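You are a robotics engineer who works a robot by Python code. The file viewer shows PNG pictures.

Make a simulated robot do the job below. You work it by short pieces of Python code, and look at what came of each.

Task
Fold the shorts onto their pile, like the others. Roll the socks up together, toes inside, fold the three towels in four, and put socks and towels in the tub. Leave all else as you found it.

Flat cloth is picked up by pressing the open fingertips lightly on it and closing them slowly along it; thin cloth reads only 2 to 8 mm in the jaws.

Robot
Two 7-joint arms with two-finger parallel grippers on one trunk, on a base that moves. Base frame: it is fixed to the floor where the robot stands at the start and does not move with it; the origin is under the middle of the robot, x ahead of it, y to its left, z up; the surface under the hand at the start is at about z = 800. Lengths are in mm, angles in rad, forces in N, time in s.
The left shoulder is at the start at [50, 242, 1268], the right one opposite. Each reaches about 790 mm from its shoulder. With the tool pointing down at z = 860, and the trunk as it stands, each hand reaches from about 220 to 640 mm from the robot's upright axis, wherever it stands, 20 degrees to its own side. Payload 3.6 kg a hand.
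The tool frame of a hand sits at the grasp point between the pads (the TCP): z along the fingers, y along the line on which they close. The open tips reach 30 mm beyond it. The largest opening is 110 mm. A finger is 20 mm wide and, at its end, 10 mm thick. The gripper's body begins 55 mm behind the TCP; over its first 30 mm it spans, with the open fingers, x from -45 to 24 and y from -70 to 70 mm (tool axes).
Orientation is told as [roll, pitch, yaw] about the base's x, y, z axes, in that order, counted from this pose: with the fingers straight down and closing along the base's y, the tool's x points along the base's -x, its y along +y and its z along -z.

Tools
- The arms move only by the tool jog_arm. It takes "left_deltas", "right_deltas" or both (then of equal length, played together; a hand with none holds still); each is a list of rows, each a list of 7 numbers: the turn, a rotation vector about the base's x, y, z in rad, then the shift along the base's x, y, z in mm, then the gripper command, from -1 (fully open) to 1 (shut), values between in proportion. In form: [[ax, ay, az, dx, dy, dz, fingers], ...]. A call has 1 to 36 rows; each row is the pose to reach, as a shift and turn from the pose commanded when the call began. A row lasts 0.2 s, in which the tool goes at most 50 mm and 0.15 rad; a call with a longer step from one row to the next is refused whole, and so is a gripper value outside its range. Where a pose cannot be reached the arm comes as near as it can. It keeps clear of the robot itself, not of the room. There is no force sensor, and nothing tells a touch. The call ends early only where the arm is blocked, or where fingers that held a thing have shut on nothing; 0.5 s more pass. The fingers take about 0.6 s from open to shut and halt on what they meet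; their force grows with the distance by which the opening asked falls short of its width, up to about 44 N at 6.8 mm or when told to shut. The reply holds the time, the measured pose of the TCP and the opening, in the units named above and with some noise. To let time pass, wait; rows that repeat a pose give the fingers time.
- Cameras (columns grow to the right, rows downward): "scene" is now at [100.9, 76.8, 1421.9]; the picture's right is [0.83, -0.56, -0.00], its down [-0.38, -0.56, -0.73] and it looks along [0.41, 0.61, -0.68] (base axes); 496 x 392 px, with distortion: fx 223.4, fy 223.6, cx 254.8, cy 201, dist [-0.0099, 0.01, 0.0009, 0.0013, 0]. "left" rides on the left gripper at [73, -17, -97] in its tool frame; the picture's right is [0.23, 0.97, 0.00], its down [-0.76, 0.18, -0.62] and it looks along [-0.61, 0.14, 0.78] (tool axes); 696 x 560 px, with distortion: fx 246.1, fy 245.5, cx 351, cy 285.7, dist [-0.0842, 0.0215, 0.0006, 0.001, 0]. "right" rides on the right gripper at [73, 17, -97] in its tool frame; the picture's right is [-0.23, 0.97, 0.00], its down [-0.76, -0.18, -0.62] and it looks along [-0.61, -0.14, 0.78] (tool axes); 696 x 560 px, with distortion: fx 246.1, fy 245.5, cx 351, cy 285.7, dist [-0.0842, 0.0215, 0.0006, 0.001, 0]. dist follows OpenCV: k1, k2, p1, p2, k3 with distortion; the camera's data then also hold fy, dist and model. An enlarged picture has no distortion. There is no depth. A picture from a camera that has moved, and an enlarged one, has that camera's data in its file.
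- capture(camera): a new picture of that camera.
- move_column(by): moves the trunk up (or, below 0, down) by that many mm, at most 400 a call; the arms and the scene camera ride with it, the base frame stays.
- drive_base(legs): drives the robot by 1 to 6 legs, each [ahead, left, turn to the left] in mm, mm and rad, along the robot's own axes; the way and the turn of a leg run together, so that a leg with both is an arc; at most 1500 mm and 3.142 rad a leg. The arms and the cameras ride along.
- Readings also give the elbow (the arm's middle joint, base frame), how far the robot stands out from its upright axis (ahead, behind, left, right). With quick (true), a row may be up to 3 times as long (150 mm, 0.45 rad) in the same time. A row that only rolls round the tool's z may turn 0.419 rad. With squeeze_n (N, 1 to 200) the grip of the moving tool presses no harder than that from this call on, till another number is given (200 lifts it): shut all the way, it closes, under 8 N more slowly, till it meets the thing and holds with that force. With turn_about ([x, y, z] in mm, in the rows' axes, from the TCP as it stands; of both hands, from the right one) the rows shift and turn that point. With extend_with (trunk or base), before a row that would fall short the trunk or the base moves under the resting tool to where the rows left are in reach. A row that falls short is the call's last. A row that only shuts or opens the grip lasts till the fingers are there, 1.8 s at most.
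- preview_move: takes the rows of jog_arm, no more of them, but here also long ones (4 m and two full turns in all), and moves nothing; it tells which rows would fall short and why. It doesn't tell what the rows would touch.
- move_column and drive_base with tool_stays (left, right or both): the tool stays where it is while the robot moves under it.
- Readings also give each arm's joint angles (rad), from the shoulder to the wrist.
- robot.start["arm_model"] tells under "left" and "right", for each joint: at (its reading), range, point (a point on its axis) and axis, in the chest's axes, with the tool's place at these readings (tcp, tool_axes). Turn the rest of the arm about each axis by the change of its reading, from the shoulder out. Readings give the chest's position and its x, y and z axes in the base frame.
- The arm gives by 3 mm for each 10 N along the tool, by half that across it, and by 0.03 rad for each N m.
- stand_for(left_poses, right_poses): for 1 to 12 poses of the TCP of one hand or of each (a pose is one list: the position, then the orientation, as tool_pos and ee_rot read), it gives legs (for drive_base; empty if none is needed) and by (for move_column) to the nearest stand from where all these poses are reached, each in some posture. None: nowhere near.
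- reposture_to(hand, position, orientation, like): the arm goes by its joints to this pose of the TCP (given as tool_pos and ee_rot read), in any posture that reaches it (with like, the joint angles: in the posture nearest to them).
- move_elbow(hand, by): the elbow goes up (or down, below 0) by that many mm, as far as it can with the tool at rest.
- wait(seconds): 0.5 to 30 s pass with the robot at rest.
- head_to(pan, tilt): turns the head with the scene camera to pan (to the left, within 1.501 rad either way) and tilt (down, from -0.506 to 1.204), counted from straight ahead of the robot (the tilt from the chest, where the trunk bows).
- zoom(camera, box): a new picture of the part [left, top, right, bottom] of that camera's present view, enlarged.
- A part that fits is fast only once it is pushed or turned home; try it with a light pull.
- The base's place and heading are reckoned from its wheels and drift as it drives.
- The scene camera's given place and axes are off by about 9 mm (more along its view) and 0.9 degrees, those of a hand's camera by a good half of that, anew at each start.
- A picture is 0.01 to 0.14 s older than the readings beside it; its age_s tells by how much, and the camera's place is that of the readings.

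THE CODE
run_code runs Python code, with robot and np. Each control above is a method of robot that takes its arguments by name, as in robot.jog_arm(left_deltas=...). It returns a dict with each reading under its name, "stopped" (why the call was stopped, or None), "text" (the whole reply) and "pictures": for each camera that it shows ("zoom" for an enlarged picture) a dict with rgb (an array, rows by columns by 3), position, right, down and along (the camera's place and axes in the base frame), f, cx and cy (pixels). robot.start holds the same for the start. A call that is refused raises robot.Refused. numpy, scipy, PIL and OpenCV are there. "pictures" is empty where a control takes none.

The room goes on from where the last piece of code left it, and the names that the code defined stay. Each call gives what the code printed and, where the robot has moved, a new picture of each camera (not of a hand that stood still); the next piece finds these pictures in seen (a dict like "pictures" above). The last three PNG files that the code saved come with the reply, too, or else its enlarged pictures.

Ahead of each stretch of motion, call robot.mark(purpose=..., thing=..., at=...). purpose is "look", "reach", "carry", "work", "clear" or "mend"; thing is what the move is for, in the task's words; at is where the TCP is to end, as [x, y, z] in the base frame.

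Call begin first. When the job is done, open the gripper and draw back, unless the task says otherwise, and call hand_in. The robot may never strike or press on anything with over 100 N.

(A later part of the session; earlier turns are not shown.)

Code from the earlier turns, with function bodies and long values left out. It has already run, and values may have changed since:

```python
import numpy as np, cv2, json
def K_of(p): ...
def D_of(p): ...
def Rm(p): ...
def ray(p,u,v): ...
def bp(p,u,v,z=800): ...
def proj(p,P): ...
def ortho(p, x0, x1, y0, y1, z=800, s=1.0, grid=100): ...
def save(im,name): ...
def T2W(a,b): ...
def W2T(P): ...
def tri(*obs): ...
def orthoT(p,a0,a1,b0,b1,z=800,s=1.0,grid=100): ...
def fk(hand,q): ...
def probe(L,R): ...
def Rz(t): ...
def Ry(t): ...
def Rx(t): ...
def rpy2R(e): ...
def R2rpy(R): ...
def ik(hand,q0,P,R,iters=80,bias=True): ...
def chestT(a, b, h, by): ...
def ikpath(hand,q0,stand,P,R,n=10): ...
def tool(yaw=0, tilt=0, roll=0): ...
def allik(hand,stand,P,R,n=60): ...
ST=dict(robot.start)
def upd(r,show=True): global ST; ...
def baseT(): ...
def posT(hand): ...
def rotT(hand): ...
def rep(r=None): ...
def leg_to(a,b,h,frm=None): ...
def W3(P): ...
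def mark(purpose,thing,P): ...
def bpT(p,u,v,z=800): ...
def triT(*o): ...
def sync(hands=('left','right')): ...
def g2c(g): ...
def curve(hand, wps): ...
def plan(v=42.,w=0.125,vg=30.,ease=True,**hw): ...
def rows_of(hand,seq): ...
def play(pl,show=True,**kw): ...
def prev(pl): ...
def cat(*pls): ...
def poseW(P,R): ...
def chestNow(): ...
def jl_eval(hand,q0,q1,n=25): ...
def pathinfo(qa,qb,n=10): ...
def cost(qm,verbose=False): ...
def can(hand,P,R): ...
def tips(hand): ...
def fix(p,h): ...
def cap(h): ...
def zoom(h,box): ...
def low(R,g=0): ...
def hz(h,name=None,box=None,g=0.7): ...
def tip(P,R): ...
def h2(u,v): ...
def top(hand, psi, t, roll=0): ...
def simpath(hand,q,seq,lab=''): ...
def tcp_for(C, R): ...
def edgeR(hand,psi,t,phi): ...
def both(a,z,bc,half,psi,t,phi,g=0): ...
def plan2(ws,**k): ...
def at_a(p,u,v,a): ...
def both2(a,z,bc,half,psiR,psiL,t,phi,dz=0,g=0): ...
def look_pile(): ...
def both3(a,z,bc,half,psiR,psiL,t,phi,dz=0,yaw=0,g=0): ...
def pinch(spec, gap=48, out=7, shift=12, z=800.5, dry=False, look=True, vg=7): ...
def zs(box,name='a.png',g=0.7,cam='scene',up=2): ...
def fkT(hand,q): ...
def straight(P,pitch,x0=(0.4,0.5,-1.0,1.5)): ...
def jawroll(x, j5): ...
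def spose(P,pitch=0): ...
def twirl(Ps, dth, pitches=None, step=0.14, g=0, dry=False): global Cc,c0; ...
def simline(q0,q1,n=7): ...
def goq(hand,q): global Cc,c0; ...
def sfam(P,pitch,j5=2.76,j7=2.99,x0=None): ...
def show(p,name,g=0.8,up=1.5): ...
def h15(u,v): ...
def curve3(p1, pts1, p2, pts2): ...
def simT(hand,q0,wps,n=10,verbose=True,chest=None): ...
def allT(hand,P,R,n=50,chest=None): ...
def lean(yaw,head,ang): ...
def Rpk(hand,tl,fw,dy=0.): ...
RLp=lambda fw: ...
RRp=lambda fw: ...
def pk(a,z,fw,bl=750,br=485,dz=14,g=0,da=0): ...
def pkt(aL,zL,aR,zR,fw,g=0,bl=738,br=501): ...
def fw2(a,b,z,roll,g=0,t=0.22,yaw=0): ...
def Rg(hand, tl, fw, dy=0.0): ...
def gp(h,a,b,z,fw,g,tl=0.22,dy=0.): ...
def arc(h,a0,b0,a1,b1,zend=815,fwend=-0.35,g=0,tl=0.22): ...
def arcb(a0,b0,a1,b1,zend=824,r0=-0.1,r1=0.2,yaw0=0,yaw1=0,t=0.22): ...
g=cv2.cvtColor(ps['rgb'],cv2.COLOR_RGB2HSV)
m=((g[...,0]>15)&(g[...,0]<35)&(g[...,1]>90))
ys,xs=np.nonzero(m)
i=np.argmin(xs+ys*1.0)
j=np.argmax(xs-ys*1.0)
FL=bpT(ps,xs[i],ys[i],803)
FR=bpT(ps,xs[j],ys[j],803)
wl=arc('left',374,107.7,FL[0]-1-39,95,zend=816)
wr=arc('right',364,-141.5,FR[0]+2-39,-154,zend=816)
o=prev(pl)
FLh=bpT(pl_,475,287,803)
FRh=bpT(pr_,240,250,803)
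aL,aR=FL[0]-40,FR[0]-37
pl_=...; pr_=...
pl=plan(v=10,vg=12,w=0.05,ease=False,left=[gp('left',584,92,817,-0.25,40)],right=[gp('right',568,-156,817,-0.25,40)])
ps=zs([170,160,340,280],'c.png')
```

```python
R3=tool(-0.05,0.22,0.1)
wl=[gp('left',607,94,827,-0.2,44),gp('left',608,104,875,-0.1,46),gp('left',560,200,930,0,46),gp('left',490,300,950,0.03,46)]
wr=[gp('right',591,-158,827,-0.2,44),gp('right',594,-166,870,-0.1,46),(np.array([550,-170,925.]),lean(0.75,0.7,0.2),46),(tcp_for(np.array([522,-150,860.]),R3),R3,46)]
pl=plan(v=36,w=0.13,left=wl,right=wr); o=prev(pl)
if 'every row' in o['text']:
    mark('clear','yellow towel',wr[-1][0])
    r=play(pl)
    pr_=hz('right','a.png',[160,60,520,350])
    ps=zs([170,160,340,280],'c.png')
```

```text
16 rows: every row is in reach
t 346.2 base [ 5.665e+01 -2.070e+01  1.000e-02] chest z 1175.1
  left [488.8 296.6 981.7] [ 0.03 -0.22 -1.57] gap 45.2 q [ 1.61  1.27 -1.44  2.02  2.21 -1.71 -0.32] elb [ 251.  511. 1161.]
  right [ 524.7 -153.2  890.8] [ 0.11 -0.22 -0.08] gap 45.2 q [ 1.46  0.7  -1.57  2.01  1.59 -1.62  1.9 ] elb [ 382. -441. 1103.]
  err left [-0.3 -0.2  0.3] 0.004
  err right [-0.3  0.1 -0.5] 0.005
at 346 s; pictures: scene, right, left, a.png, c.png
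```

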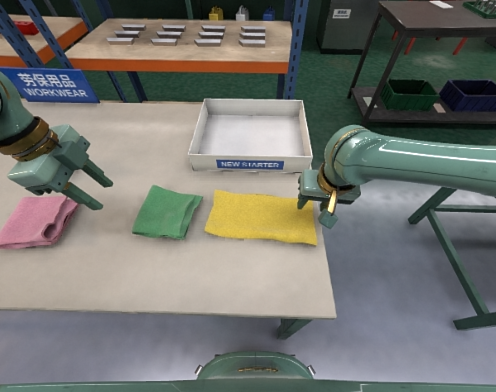

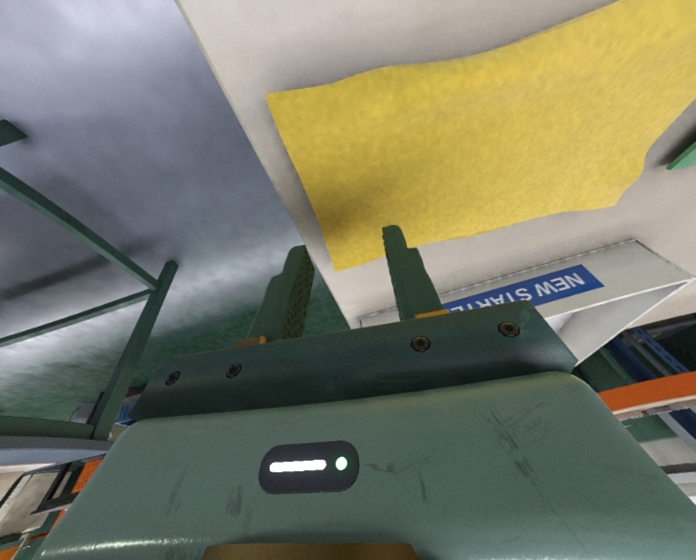

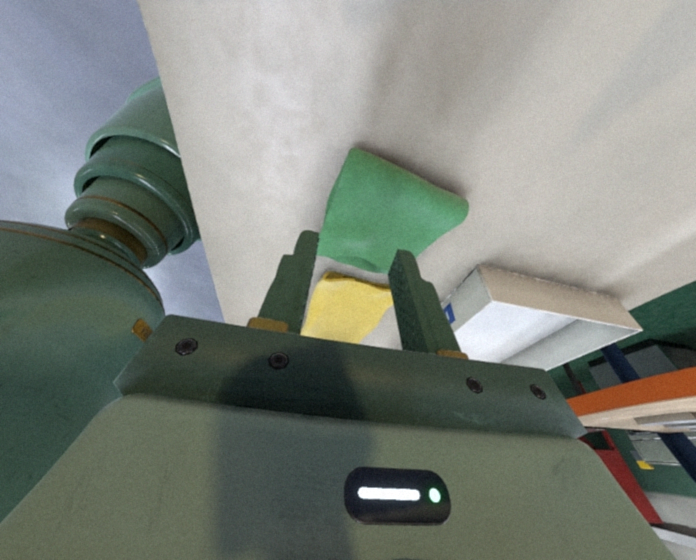

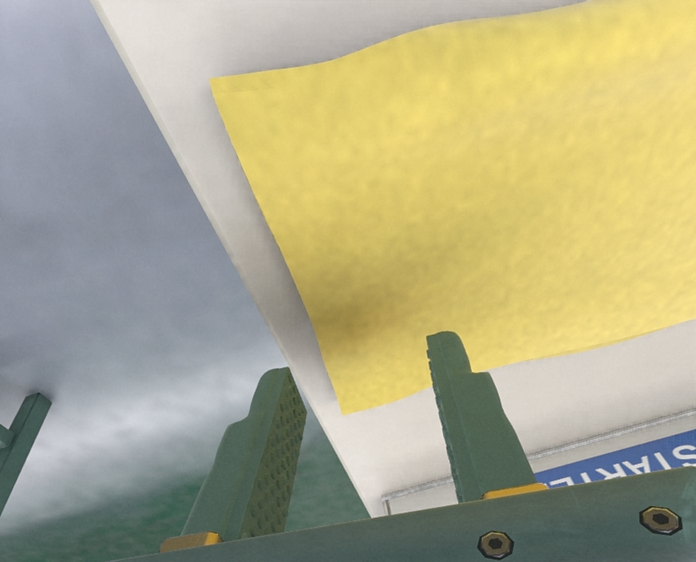

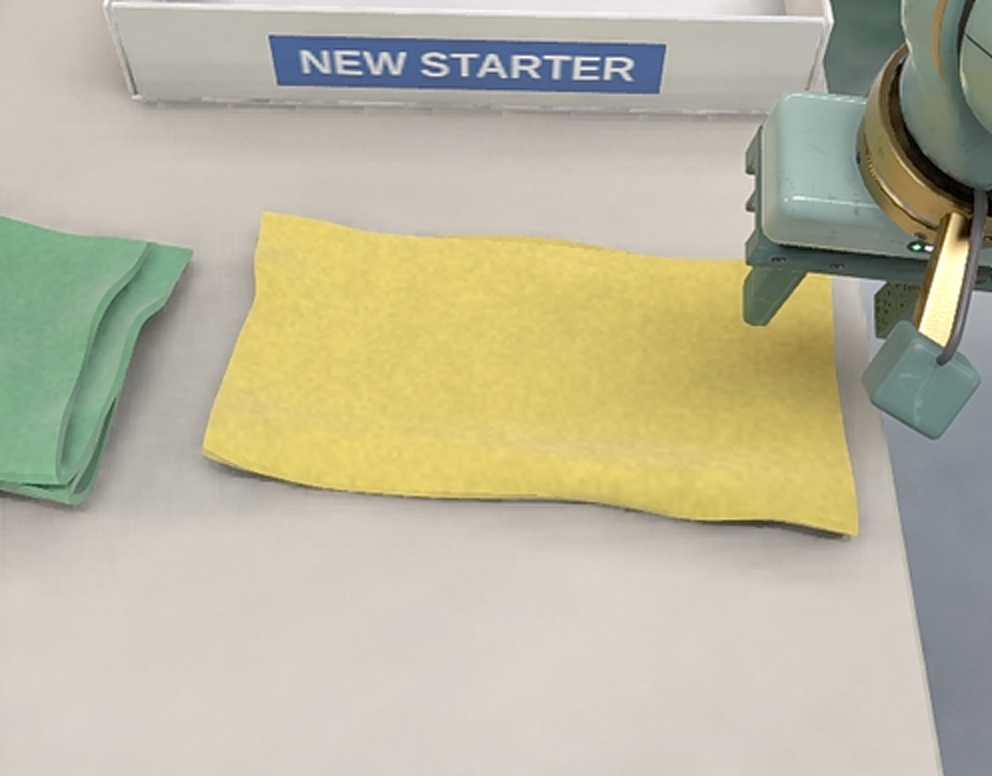

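```python
for uv,z in (((211,78),812),((262,210),806),((305,305),806),((342,415),808)): print(bpT(pr_,*uv,z))
print('table edge',bpT(pr_,215,222,800),bpT(pr_,260,305,800))
print('left end',bpT(ps,*h2(204,450),810),bpT(ps,*h2(263,213),812),bpT(ps,*h2(240,335),806),'right near',bpT(ps,*h2(857,533),810))
```

```text
[ 453.3 -164.1  812. ]
[ 491.6 -167.9  806. ]
[ 532.2 -168.4  806. ]
[ 600.4 -175.3  808. ]
table edge [ 491.9 -187.   800. ] [ 528.7 -187.5  800. ]
left end [485.3 107.  810. ] [613.7  95.4 812. ] [546.9  99.6 806. ] right near [ 448.4 -167.7  810. ]
at 346 s; pictures: none, as the robot has not moved
```

```python
R3=tool(-0.07,0.22,0.1)
mark('reach','yellow towel: right edge',[531,-135,832])
r=pinch({'right':(np.array([528.,-168.4]),np.array([0.07,1.]),R3)},gap=46,out=6,shift=19,z=800.5)
ps=zs([170,160,340,280],'c.png')
```

```text
5 rows: every row is in reach
t 347.6 base [ 5.665e+01 -2.070e+01  1.000e-02] chest z 1175.5
  left [488.5 296.9 981.5] [ 0.03 -0.22 -1.57] gap 45.2 q [ 1.61  1.27 -1.44  2.01  2.21 -1.71 -0.32] elb [ 251.  511. 1161.]
  right [ 532.3 -154.6  835.8] [ 0.1  -0.22 -0.09] gap 45.2 q [ 1.34  0.67 -1.59  1.9   1.44 -1.52  1.83] elb [ 377. -433. 1072.]
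  err right [0.1 0.2 4. ] 0.009
t 349.2 base [ 5.665e+01 -2.070e+01  1.000e-02] chest z 1175.2
  left [488.7 296.7 981.3] [ 0.03 -0.22 -1.57] gap 45.2 q [ 1.61  1.27 -1.44  2.01  2.21 -1.71 -0.32] elb [ 251.  511. 1161.]
  right [ 533.5 -137.   836.8] [ 0.1  -0.22 -0.09] gap 8.7 q [ 1.35  0.62 -1.59  1.88  1.44 -1.55  1.87] elb [ 386. -418. 1070.]
  err right [-0.  -1.2  4.5] 0.003
at 349 s; pictures: scene, right, right_z.png, c.png
```

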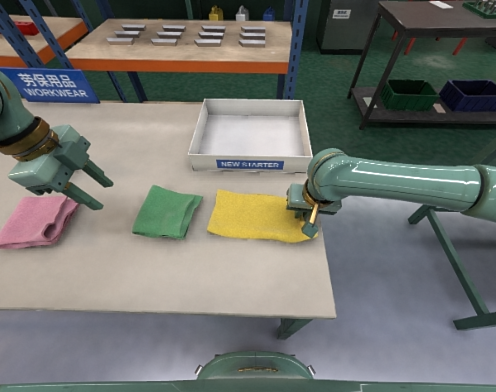

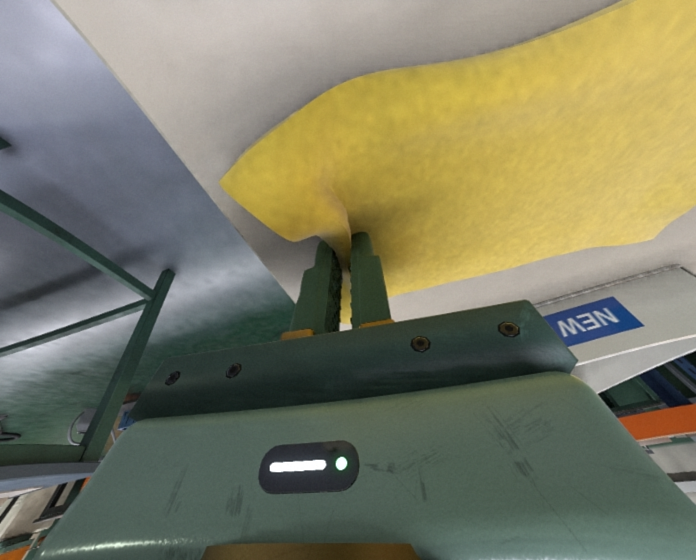

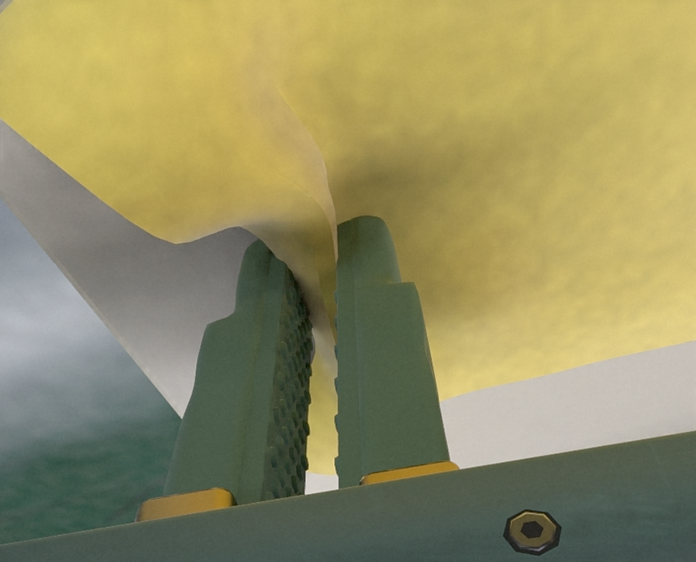

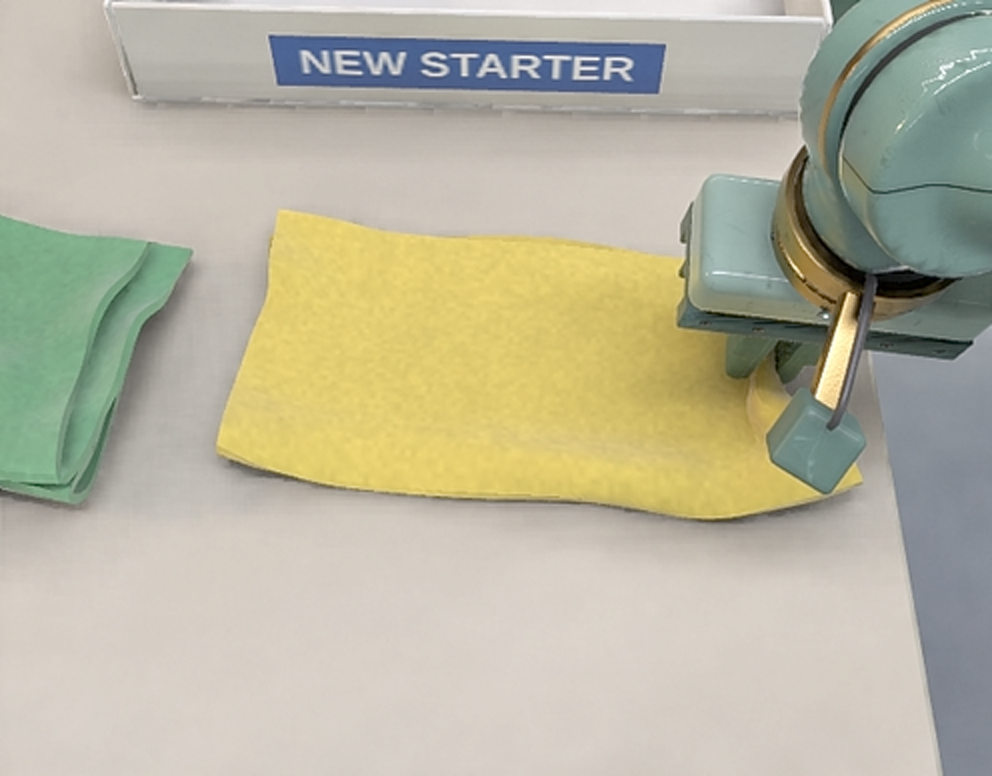

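```python
print(bpT(ps,*h2(218,447),810),bpT(ps,*h2(279,211),812),bpT(ps,*h2(254,335),806))
wr=arcb(530,-133,546,58,zend=821,r0=0.1,r1=-0.15,yaw0=-0.07,yaw1=-0.08,t=0.25)
pl=plan(v=20,w=0.08,right=wr); o=prev(pl)
if 'every row' in o['text']:
    mark('work','yellow towel: second fold',wr[-1][0])
    r=play(pl)
    pr_=hz('right','a.png',[140,40,520,350])
    ps=zs([170,160,310,270],'c.png')
    pl_=hz('left','b.png',[290,235,410,345])
```

```text
[486.6 101.2 810. ] [614.9  87.9 812. ] [546.8  93.2 806. ]
16 rows: every row is in reach
t 352.8 base [ 5.665e+01 -2.070e+01  1.000e-02] chest z 1175.2
  left [489.  297.  981.2] [ 0.03 -0.22 -1.57] gap 45.2 q [ 1.61  1.27 -1.44  2.01  2.21 -1.71 -0.32] elb [ 251.  511. 1161.]
  right [548.4  63.6 853.3] [-0.15 -0.24 -0.04] gap 8.1 q [ 1.49 -0.17 -1.72  1.18  1.7  -1.82  2.06] elb [ 426. -179. 1095.]
  err right [-0.3  1.   1.1] 0.004
at 353 s; pictures: scene, right, a.png, c.png, b.png
```

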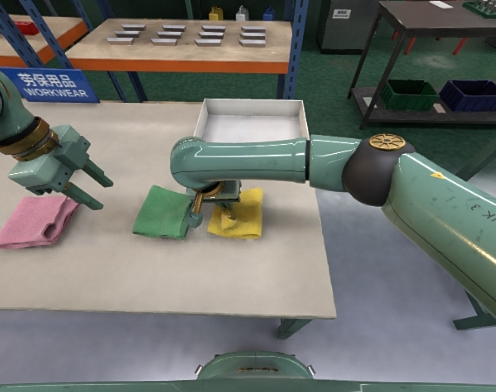

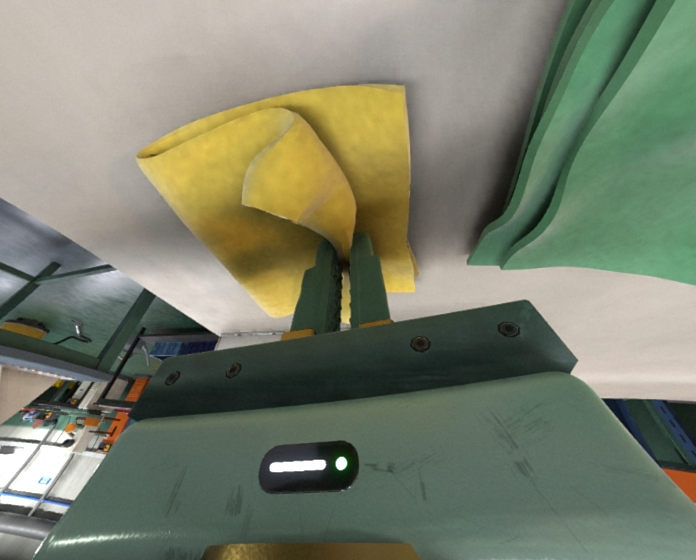

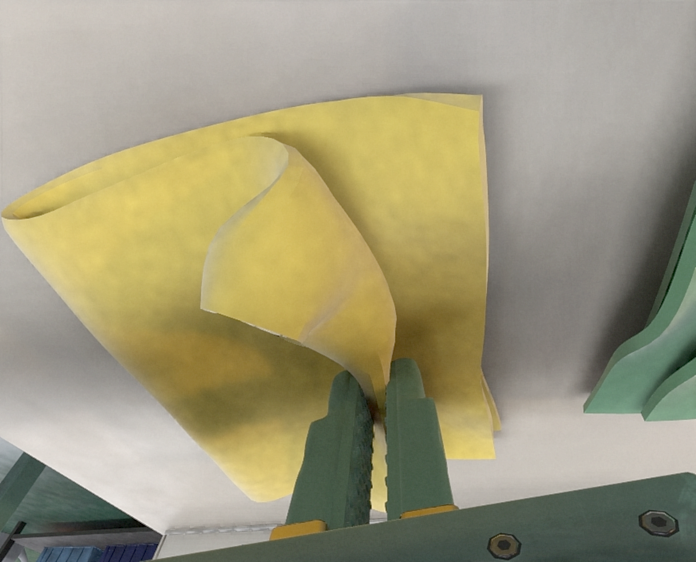

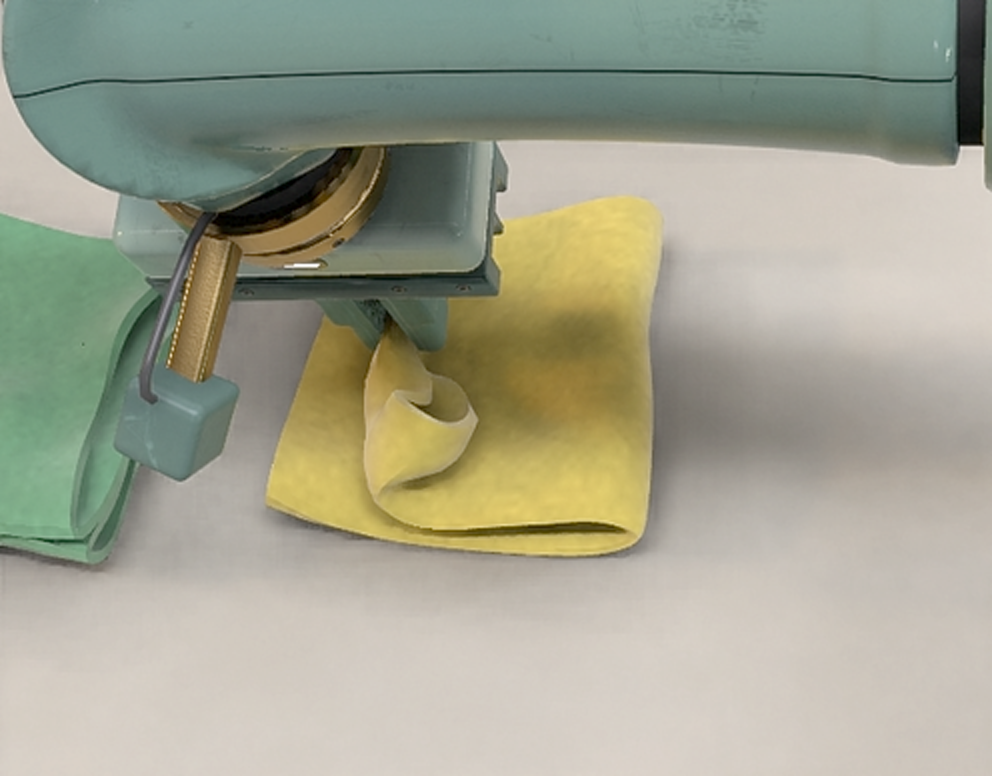

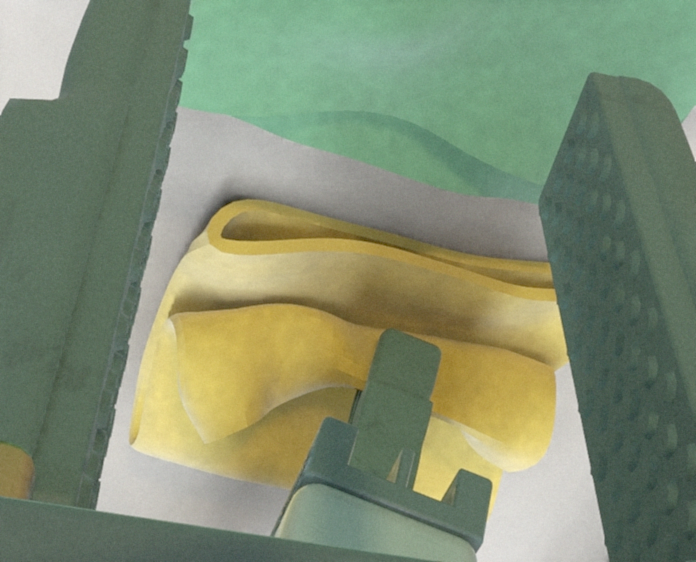

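```python
print('left edge',bpT(pr_,483,96,812),bpT(pr_,488,260,804),bpT(pr_,494,458,810),bpT(pr_,501,431,803))
print('fold',bpT(pr_,1,214,812),bpT(pr_,130,370,812),bpT(pr_,258,500,825))
print('near top',bpT(ps,*h2(480,528),815),'near bottom',bpT(ps,*h2(480,550),805), bpT(ps,*h2(268,500),810))
```

```text
left edge [485.7 103.8 812. ] [527.9 100.8 804. ] [626.4  92.8 810. ] [614.8  97.6 803. ]
fold [474.3 -33.1 812. ] [534.6 -44.8 812. ] [623.3 -34.6 825. ]
near top [471.3  23.9 815. ] near bottom [467.8  24.3 805. ] [484.4 100.2 810. ]
at 353 s; pictures: none, as the robot has not moved
```

```python
pl=plan(v=10,vg=12,w=0.05,ease=False,right=[fw2(546,79,822,-0.03,46,0.25,-0.08)]); prev(pl)
mark('clear','yellow towel',pl['right'][-1][0])
r=play(pl)
pr_=hz('right','a.png',[140,40,520,350])
pl_=hz('left','b.png',[290,235,410,345])
```

```text
4 rows: every row is in reach
t 354.1 base [ 5.665e+01 -2.070e+01  1.000e-02] chest z 1175.1
  left [489.2 297.4 980.9] [ 0.03 -0.22 -1.57] gap 45.2 q [ 1.61  1.27 -1.44  2.01  2.21 -1.71 -0.32] elb [ 251.  511. 1161.]
  right [548.4  80.2 853.6] [-0.03 -0.25 -0.07] gap 46.1 q [ 1.47 -0.15 -1.68  1.22  1.62 -1.71  2.04] elb [ 427. -186. 1089.]
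  err right [0.1 0.5 0.1] 0.001
at 354 s; pictures: scene, right, a.png, b.png
```

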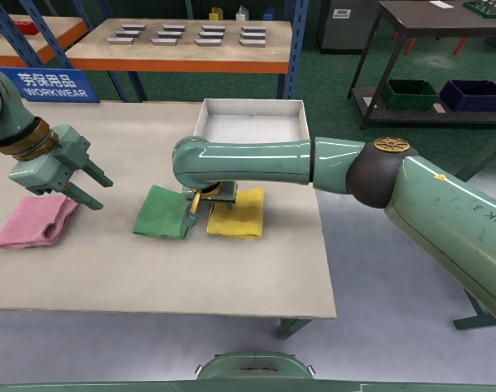

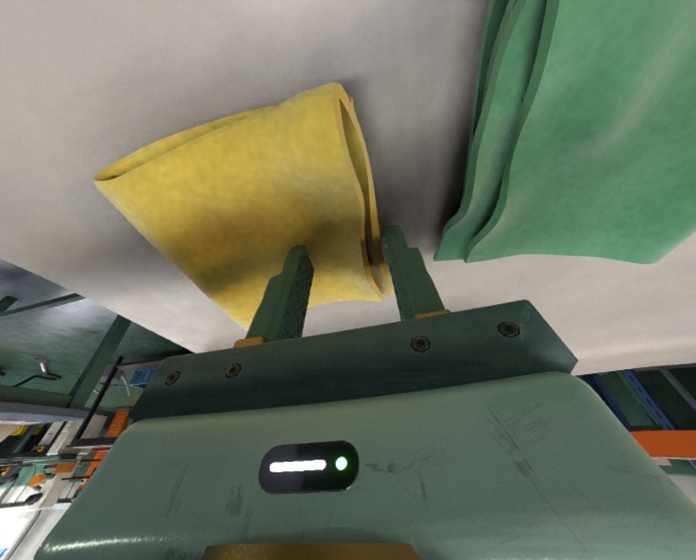

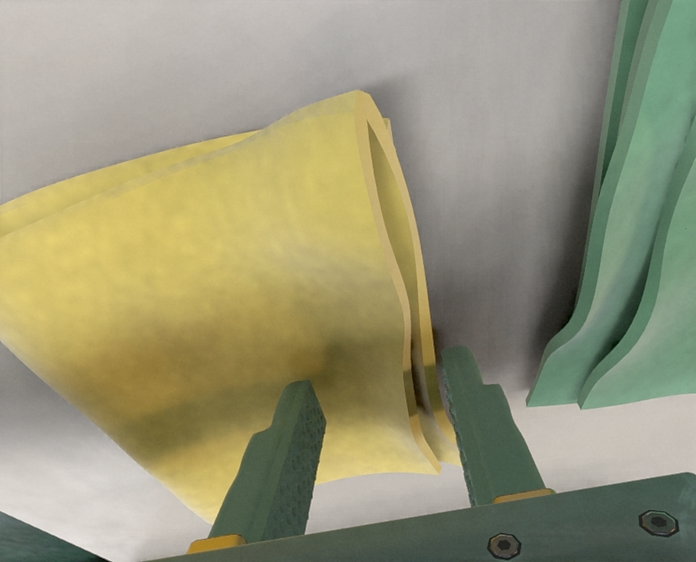

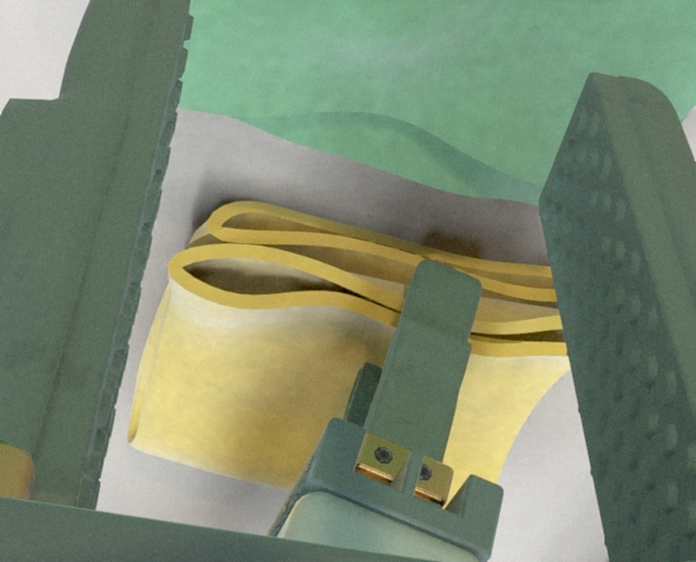

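```python
wr=[fw2(546,92,830,0.03,46,0.25,-0.08),fw2(545,94,875,0.03,46,0.25,-0.08),fw2(480,-110,925,0.08,48,0.25,-0.05)]
pl=plan(v=36,w=0.1,right=wr); o=prev(pl)
mark('clear','yellow towel',wr[-1][0])
r=play(pl)
pt=zs([175,85,330,190],'a.png')
ps=zs([120,170,280,260],'c.png')
```

```text
10 rows: every row is in reach
t 356.5 base [ 5.665e+01 -2.070e+01  1.000e-02] chest z 1175.7
  left [489.3 297.1 980.9] [ 0.03 -0.22 -1.57] gap 45.2 q [ 1.61  1.27 -1.45  2.01  2.21 -1.71 -0.32] elb [ 251.  511. 1161.]
  right [ 482.3 -112.7  956.2] [ 0.08 -0.25 -0.07] gap 49.0 q [ 1.64  0.6  -1.59  2.17  1.78 -1.8   2.21] elb [ 407. -413. 1147.]
  err right [ 0.1 -0.1 -0.2] 0.003
at 356 s; pictures: scene, right, a.png, c.png
```

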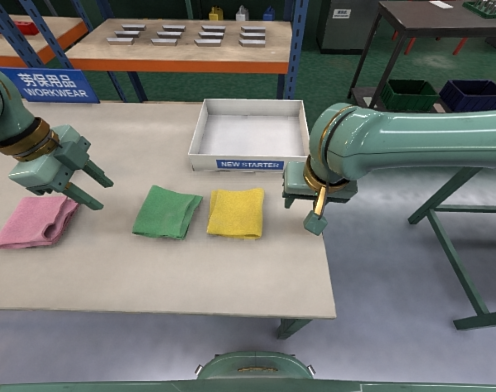

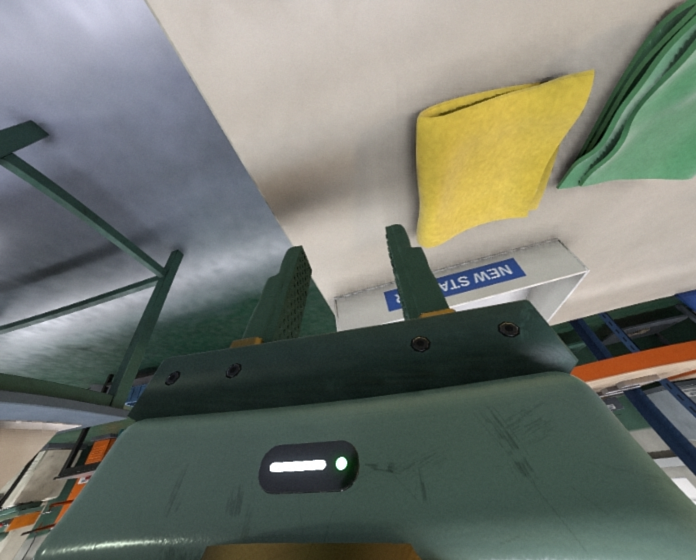

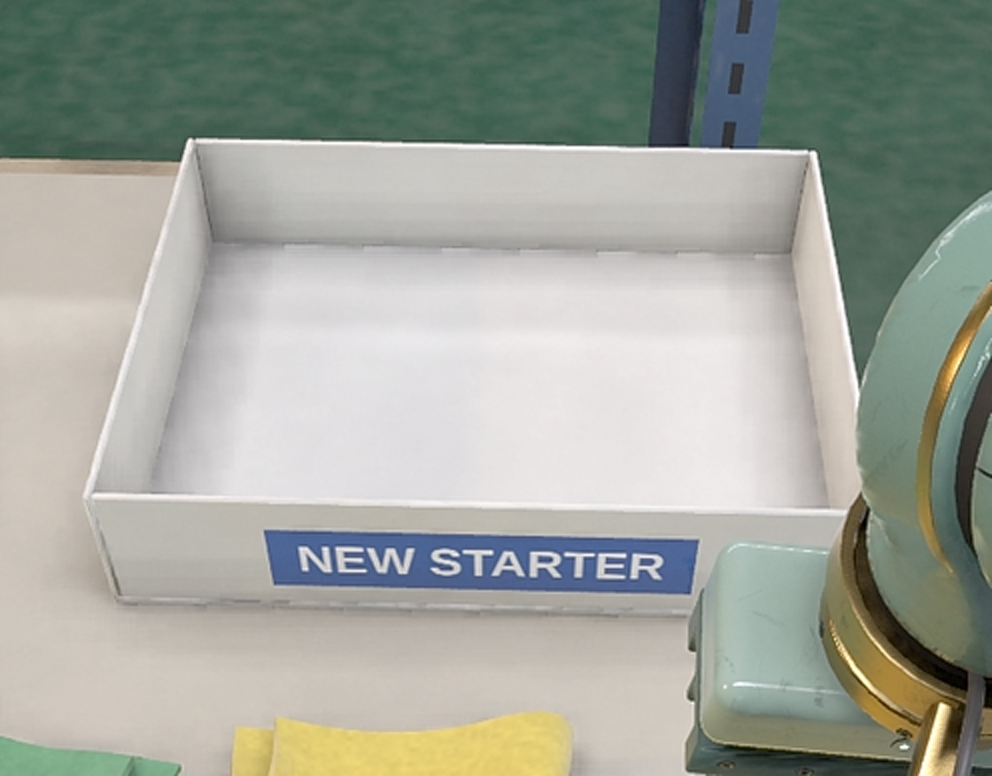

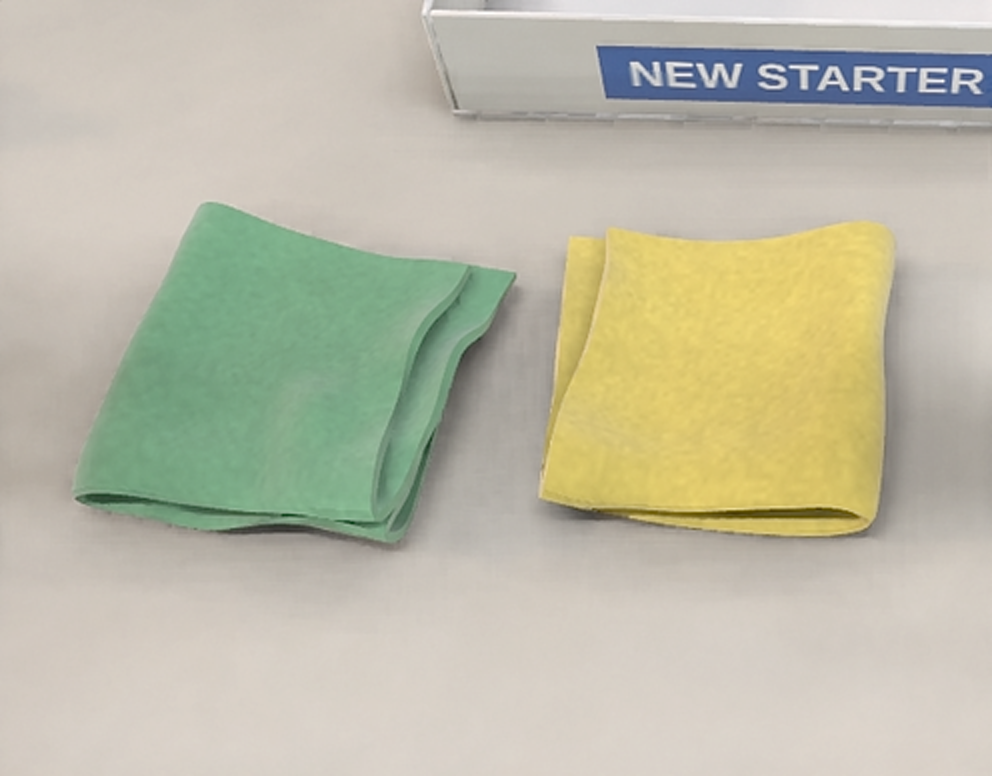

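```python
cr=cap('right')
print('floor FL',bpT(pt,*h2(213,242),803),'FR',bpT(pt,*h2(790,254),803),'outer NL',bpT(pt,*h2(118,601),800),bpT(cr,556,239,800))
print('rim NL',triT((pt,*h2(88,494)),(cr,588,271)))
for z in (865,875,885):
    print(z,'rim NL',bpT(pt,*h2(88,494),z),'FL',bpT(pt,*h2(190,140),z),'FR',bpT(pt,*h2(814,151),z))
print('NR outer',bpT(cr,335,297,800))
print('yellow',[np.round(bpT(ps,*h2(*uv),z)) for uv,z in (((540,497),815),((872,520),810),((890,235),820),((570,237),810),((885,380),812))])
print('green',[np.round(bpT(ps,*h2(*uv),z)) for uv,z in (((75,497),810),((400,538),808),((516,273),812),((200,208),820),((130,350),812))])
p=cap('scene'); print('table edge',bpT(p,100,311,800),bpT(p,330,317,800))
```

```text
floor FL [991.7 165.3 803. ] FR [ 981.5 -182.   803. ] outer NL [699.1 174.5 800. ] [709.4 179.3 800. ]
rim NL (array([695.8, 170.3, 873.3]), array([1.1, 1.1]))
865 rim NL [703.5 174.2 865. ] FL [996.  168.4 865. ] FR [ 986.7 -186.3  865. ]
875 rim NL [692.6 169.8 875. ] FL [978.5 164.1 875. ] FR [ 969.5 -182.5  875. ]
885 rim NL [681.8 165.4 885. ] FL [961.1 159.9 885. ] FR [ 952.2 -178.8  885. ]
NR outer [ 701.5 -175.9  800. ]
yellow [array([477., 100., 815.]), array([470., -32., 810.]), array([608., -42., 820.]), array([613., 105., 810.]), array([535., -39., 812.])]
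green [array([479., 289., 810.]), array([462., 155., 808.]), array([591., 126., 812.]), array([621., 274., 820.]), array([549., 287., 812.])]
table edge [302.4 302.4 800. ] [ 294.4 -172.9  800. ]
at 356 s; pictures: none, as the robot has not moved
```

```python
def chestAt(a,b,h):
    C_,c_=chestNow(); a0,b0,h0=baseT()
    Rr=Rz(h-h0); return Rr@C_, np.array([a,b,0])+Rr@(c_-np.array([a0,b0,0]))
ch=chestAt(180,175,-0.38)
qL=np.array(ST['left_joint angles']); qR=np.array(ST['right_joint angles'])
def T_(C,R): return (tcp_for(np.array(C,float),R),R)
print('roll'); o=simT('left',qL,[T_((690,620,900),tool(-1.0,0.45)),T_((700,605,803),tool(-1.0,0.45)),T_((700,605,920),tool(-1.0,0.45)),T_((880,110,910),tool(-0.6,0.5)),T_((915,80,806),tool(-0.6,0.5))],chest=ch)
print('pink'); o=simT('left',o[-1][0],[T_((860,150,930),tool(-0.4,0.4)),T_((520,600,880),tool(0.1,0.1)),T_((510,600,801),tool(0.1,0.1)),T_((520,580,980),tool(0.1,0.1)),T_((785,20,980),tool(0,0.2)),T_((785,30,900),tool(0,0.2)),T_((785,115,806),tool(0,0.2))],chest=ch)
print('yellow'); o=simT('right',qR,[T_((540,-25,801),tool(0,0.45)),T_((560,-25,980),tool(0,0.45)),T_((785,-30,980),tool(0,0.45)),T_((785,-120,806),tool(0,0.45))],chest=ch)
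print('green'); o=simT('right',o[-1][0],[T_((700,0,950),tool(0,0.45)),T_((548,275,801),tool(-0.1,0.45)),T_((560,250,980),tool(-0.1,0.45)),T_((785,-130,980),tool(0,0.45)),T_((785,-40,826),tool(0,0.45))],chest=ch)
```

```text
roll
left [688. 623. 931.] q [ 1.44  1.96 -1.64  1.66  2.4  -1.16 -0.81] err 0.1 elb [ 370.  682. 1197.] wr [ 643.  693. 1102.]
left [698. 608. 834.] q [ 1.43  1.78 -1.92  1.55  2.42 -0.83 -1.05] err 0.1 elb [ 418.  675. 1175.] wr [ 653.  678. 1005.]
left [698. 608. 951.] q [ 1.4   1.95 -1.54  1.7   2.4  -1.2  -0.72] err 0.1 elb [ 375.  681. 1203.] wr [ 653.  678. 1122.]
left [875. 113. 941.] q [ 1.45  0.58 -1.31  1.33  1.46 -1.39  0.94] err 0.1 elb [ 644.  408. 1103.] wr [ 800.  165. 1108.]
left [910.  83. 837.] q [ 1.31  0.31 -1.25  0.82  1.31 -1.11  0.61] err 0.0 elb [ 629.  331. 1056.] wr [ 835.  135. 1004.]
pink
left [858. 151. 962.] q [ 1.42  0.63 -1.2   1.44  1.55 -1.7   1.24] err 0.0 elb [ 641.  426. 1102.] wr [ 790.  180. 1136.]
left [527. 601. 911.] q [ 1.06  2.31 -1.62  2.33  1.69 -0.91  0.8 ] err 0.1 elb [ 296.  659. 1287.] wr [ 508.  599. 1100.]
left [517. 601. 832.] q [ 1.01  2.11 -1.85  2.23  1.29 -0.67  0.99] err 0.1 elb [ 346.  673. 1256.] wr [ 498.  599. 1021.]
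left [ 527.  581. 1011.] q [ 1.15  2.48 -1.3   2.42  2.11 -1.27  0.8 ] err 0.3 elb [ 245.  638. 1306.] wr [ 508.  579. 1200.]
left [ 789.   20. 1011.] q [-1.11  2.53  1.28  1.37  2.11 -1.6   1.9 ] err 228.7 elb [ 642.  420. 1245.] wr [ 800.  178. 1237.]
left [789.  30. 931.] q [-1.11  2.53  1.11  1.41  1.99 -1.35  1.86] err 241.4 elb [ 642.  421. 1240.] wr [ 800.  185. 1184.]
left [789. 115. 837.] q [-1.11  2.53  0.85  1.49  1.82 -1.02  1.77] err 188.7 elb [ 643.  425. 1233.] wr [ 788.  211. 1102.]
yellow
right [536. -25. 832.] q [ 1.26  0.52 -1.7   2.13  1.09 -1.65  1.83] err 0.1 elb [ 347. -292. 1040.] wr [ 453.  -25. 1003.]
right [ 556.  -25. 1011.] q [ 1.67  0.5  -1.48  2.23  1.73 -1.88  1.94] err 0.1 elb [ 383. -299. 1159.] wr [ 473.  -25. 1182.]
right [ 781.  -30. 1011.] q [ 1.61  0.05 -1.33  1.12  1.58 -1.64  1.16] err 0.1 elb [ 455. -182. 1144.] wr [ 698.  -30. 1182.]
right [ 781. -120.  837.] q [ 1.31  0.14 -1.33  0.92  1.29 -1.23  0.77] err 0.0 elb [ 423. -200. 1052.] wr [ 698. -120. 1008.]
green
right [696.   0. 981.] q [ 1.49  0.19 -1.34  1.6   1.54 -1.82  1.53] err 0.0 elb [ 432. -220. 1105.] wr [ 613.   -0. 1152.]
right [544. 275. 832.] q [ 0.87 -0.36 -1.57  1.41  1.   -2.11  2.11] err 60.3 elb [382. -18. 959.] wr [472. 256. 980.]
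right [ 556.  250. 1011.] q [ 1.79 -0.36 -1.57  1.62  1.84 -1.99  2.42] err 47.6 elb [ 473.  -54. 1189.] wr [ 494.  234. 1184.]
right [ 781. -130. 1011.] q [ 1.59  0.23 -1.26  1.12  1.6  -1.61  0.95] err 0.1 elb [ 431. -232. 1137.] wr [ 698. -130. 1182.]
right [781. -40. 857.] q [ 1.33  0.02 -1.35  0.97  1.25 -1.34  0.98] err 0.0 elb [ 439. -165. 1058.] wr [ 698.  -40. 1028.]
at 356 s; pictures: none, as the robot has not moved
```

```python
q_seed=np.array([1.4,0.8,-1.5,2.0,1.7,-1.5,1.0])
for hh in (-0.22,-0.3):
    ch=chestAt(180,175,hh); print('--- heading',hh)
    def run(h,q,wps):
        o=simT(h,q,wps,verbose=False,chest=ch); print('  ',np.round([x[1] for x in o]),np.round(o[-1][0],2)); return o[-1][0]
    q=run('left',qL,[T_((690,620,900),tool(-1.0,0.55)),T_((700,605,803),tool(-1.0,0.55)),T_((700,605,920),tool(-1.0,0.55)),T_((880,110,910),tool(-0.6,0.55)),T_((910,85,806),tool(-0.6,0.55))])
    q=run('left',q_seed,[T_((520,600,880),tool(0.05,0.2)),T_((510,600,801),tool(0.05,0.2)),T_((560,560,960),tool(0.05,0.2)),T_((785,20,980),tool(0,0.2,-0.4)),T_((785,30,900),tool(0,0.2,-0.4)),T_((785,125,806),tool(0,0.2,-0.15))])
    q=run('left',q_seed,[T_((570,275,860),tool(-0.1,0.2,-0.1)),T_((550,272,801),tool(-0.1,0.2,-0.1)),T_((620,250,960),tool(-0.1,0.2,-0.1)),T_((785,-130,1000),tool(0,0.25,-0.6)),T_((785,-120,930),tool(0,0.25,-0.6)),T_((785,-45,826),tool(0,0.25,-0.3))])
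    q=run('right',qR,[T_((540,-25,801),tool(0,0.35)),T_((560,-25,980),tool(0,0.35)),T_((785,-30,980),tool(0,0.35,0.3)),T_((785,-130,806),tool(0,0.35,0.1))])
```

```text
--- heading -0.22
   [0. 0. 0. 0. 0.] [ 1.35 -0.01 -1.22  0.46  1.3  -0.97  0.35]
   [0. 0. 0. 0. 0. 0.] [ 1.17  0.27 -1.1   1.22  1.38 -1.68  1.55]
   [0. 0. 0. 0. 0. 0.] [ 1.38 -0.19 -1.34  0.61  1.42 -1.26  1.42]
   [0. 0. 0. 0.] [ 1.28  0.41 -1.25  1.07  1.47 -1.33  0.79]
--- heading -0.3
   [0. 0. 0. 0. 0.] [ 1.32  0.21 -1.29  0.76  1.28 -1.02  0.57]
   [15.  0.  0.  0.  0.  0.] [ 1.1   0.38 -1.03  1.34  1.37 -1.74  1.62]
   [7. 0. 0. 0. 0. 0.] [ 1.32 -0.02 -1.25  0.85  1.34 -1.37  1.56]
   [0. 0. 0. 0.] [ 1.3   0.25 -1.24  0.91  1.47 -1.32  0.7 ]
at 356 s; pictures: none, as the robot has not moved
```

```python
l1=leg_to(66,125,-0.08); l2=leg_to(178,178,-0.25,frm=(66,125,-0.08)); print(l1,l2)
mark('reach','socks',[700,605,835])
r=robot.drive_base(legs=[l1,l2]); upd(r); sync(); print(r['stopped'])
p=cap('scene'); show(p,'a.png',up=2)
```

```text
[3.8830160706988726, 145.99527951634397, -0.085] [101.89613787125565, 70.76161190224751, -0.16999999999999998]
t 359.9 base [170.13 184.46  -0.25] chest z 1175.7
  left [671.  385.3 981.7] [ 0.03 -0.22 -1.82] gap 45.2 q [ 1.6   1.27 -1.44  2.02  2.2  -1.7  -0.32] elb [ 493.  652. 1161.]
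  right [563.4  -9.3 956.1] [ 0.08 -0.25 -0.32] gap 49.0 q [ 1.64  0.6  -1.59  2.17  1.78 -1.8   2.21] elb [ 417. -282. 1147.]
None
at 360 s; pictures: scene, right, left, a.png
```

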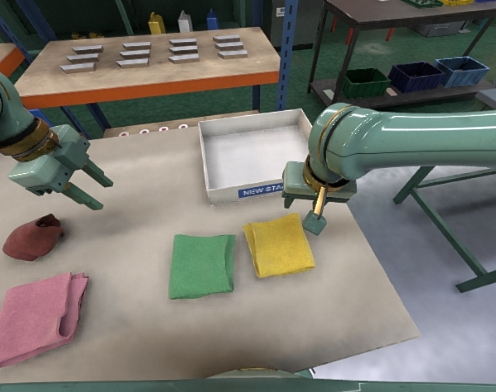

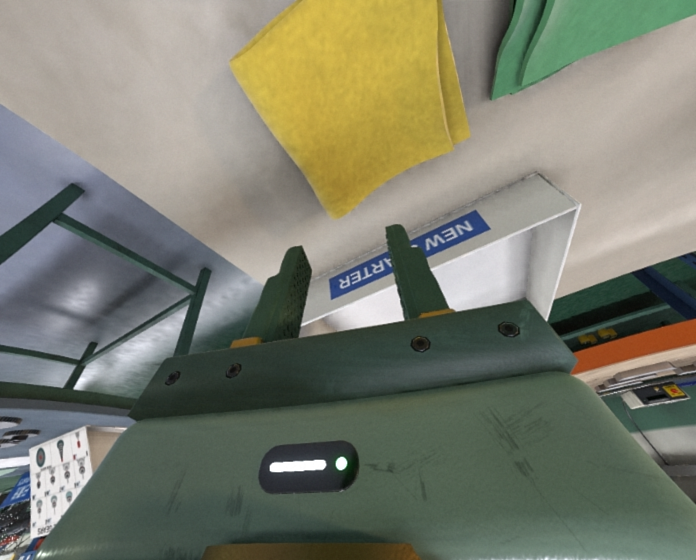

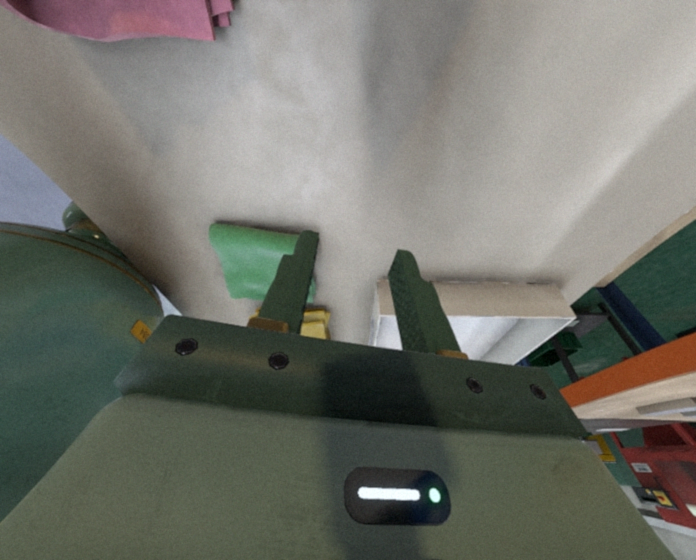

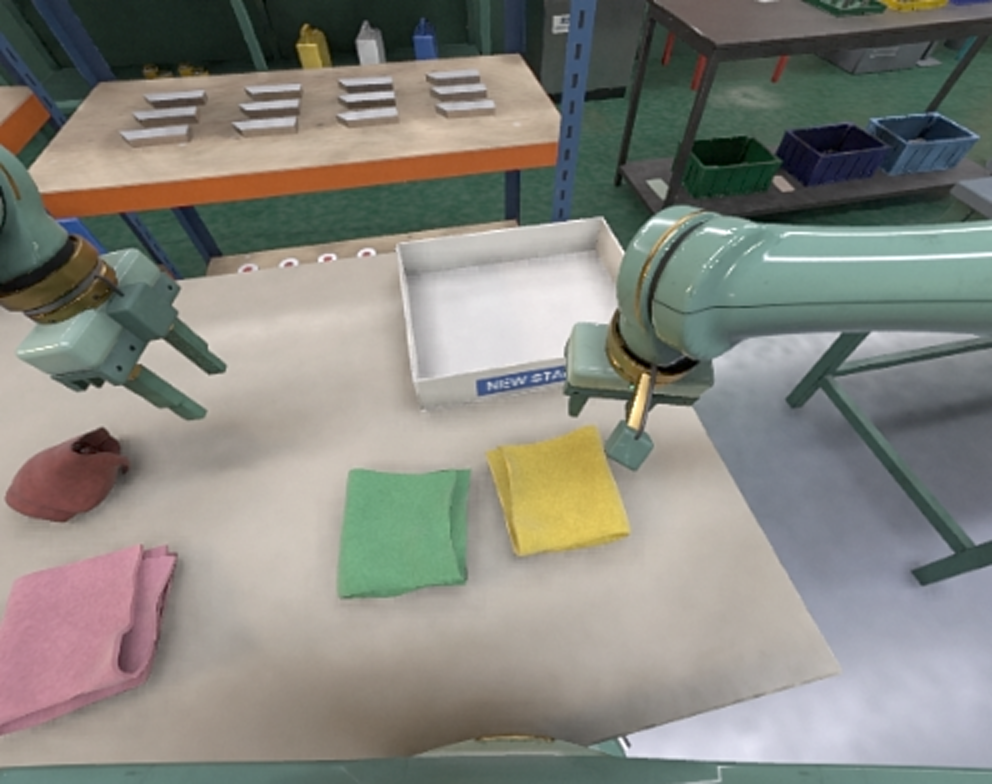

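```python
ps=zs([0,195,100,275],'a.png')
p=cap('scene')
print(bpT(p,33,238,828),bpT(p,4,250,820),bpT(p,57,222,830))
cl=cap('left'); print('tub',bpT(cl,383,281,800),bpT(cl,560,284,800), 'pink',bpT(cl,214,40,812))
c=bpT(p,33,238,828)
Rs=tool(-1.0,0.55)
Ph=tip(np.array([c[0]-10,c[1]+25,895.]),Rs)
pl=plan(v=40,w=0.12,left=[(Ph,Rs,95)]); o=prev(pl)
if 'every row' in o['text']:
    r=play(pl)
    pl_=hz('left','b.png',[200,60,520,340])
    ps=zs([0,195,100,275],'a.png')
```

```text
[689.8 598.8 828. ] [678.2 660.5 820. ] [722.2 553.8 830. ]
tub [713.2 170.  800. ] [1017.3  162.3  800. ] pink [566.2 465.7 812. ]
9 rows: every row is in reach
t 362.3 base [170.13 184.46  -0.25] chest z 1175.4
  left [671.4 637.6 920.6] [-0.   -0.55 -1.  ] gap 95.1 q [ 1.44  1.79 -1.64  1.62  2.46 -1.1  -0.9 ] elb [ 345.  711. 1182.]
  right [563.7  -9.1 956.1] [ 0.08 -0.25 -0.32] gap 49.0 q [ 1.64  0.6  -1.59  2.17  1.78 -1.8   2.21] elb [ 417. -282. 1147.]
  err left [0.  0.6 0. ] 0.001
at 362 s; pictures: scene, left, b.png, a.png
```

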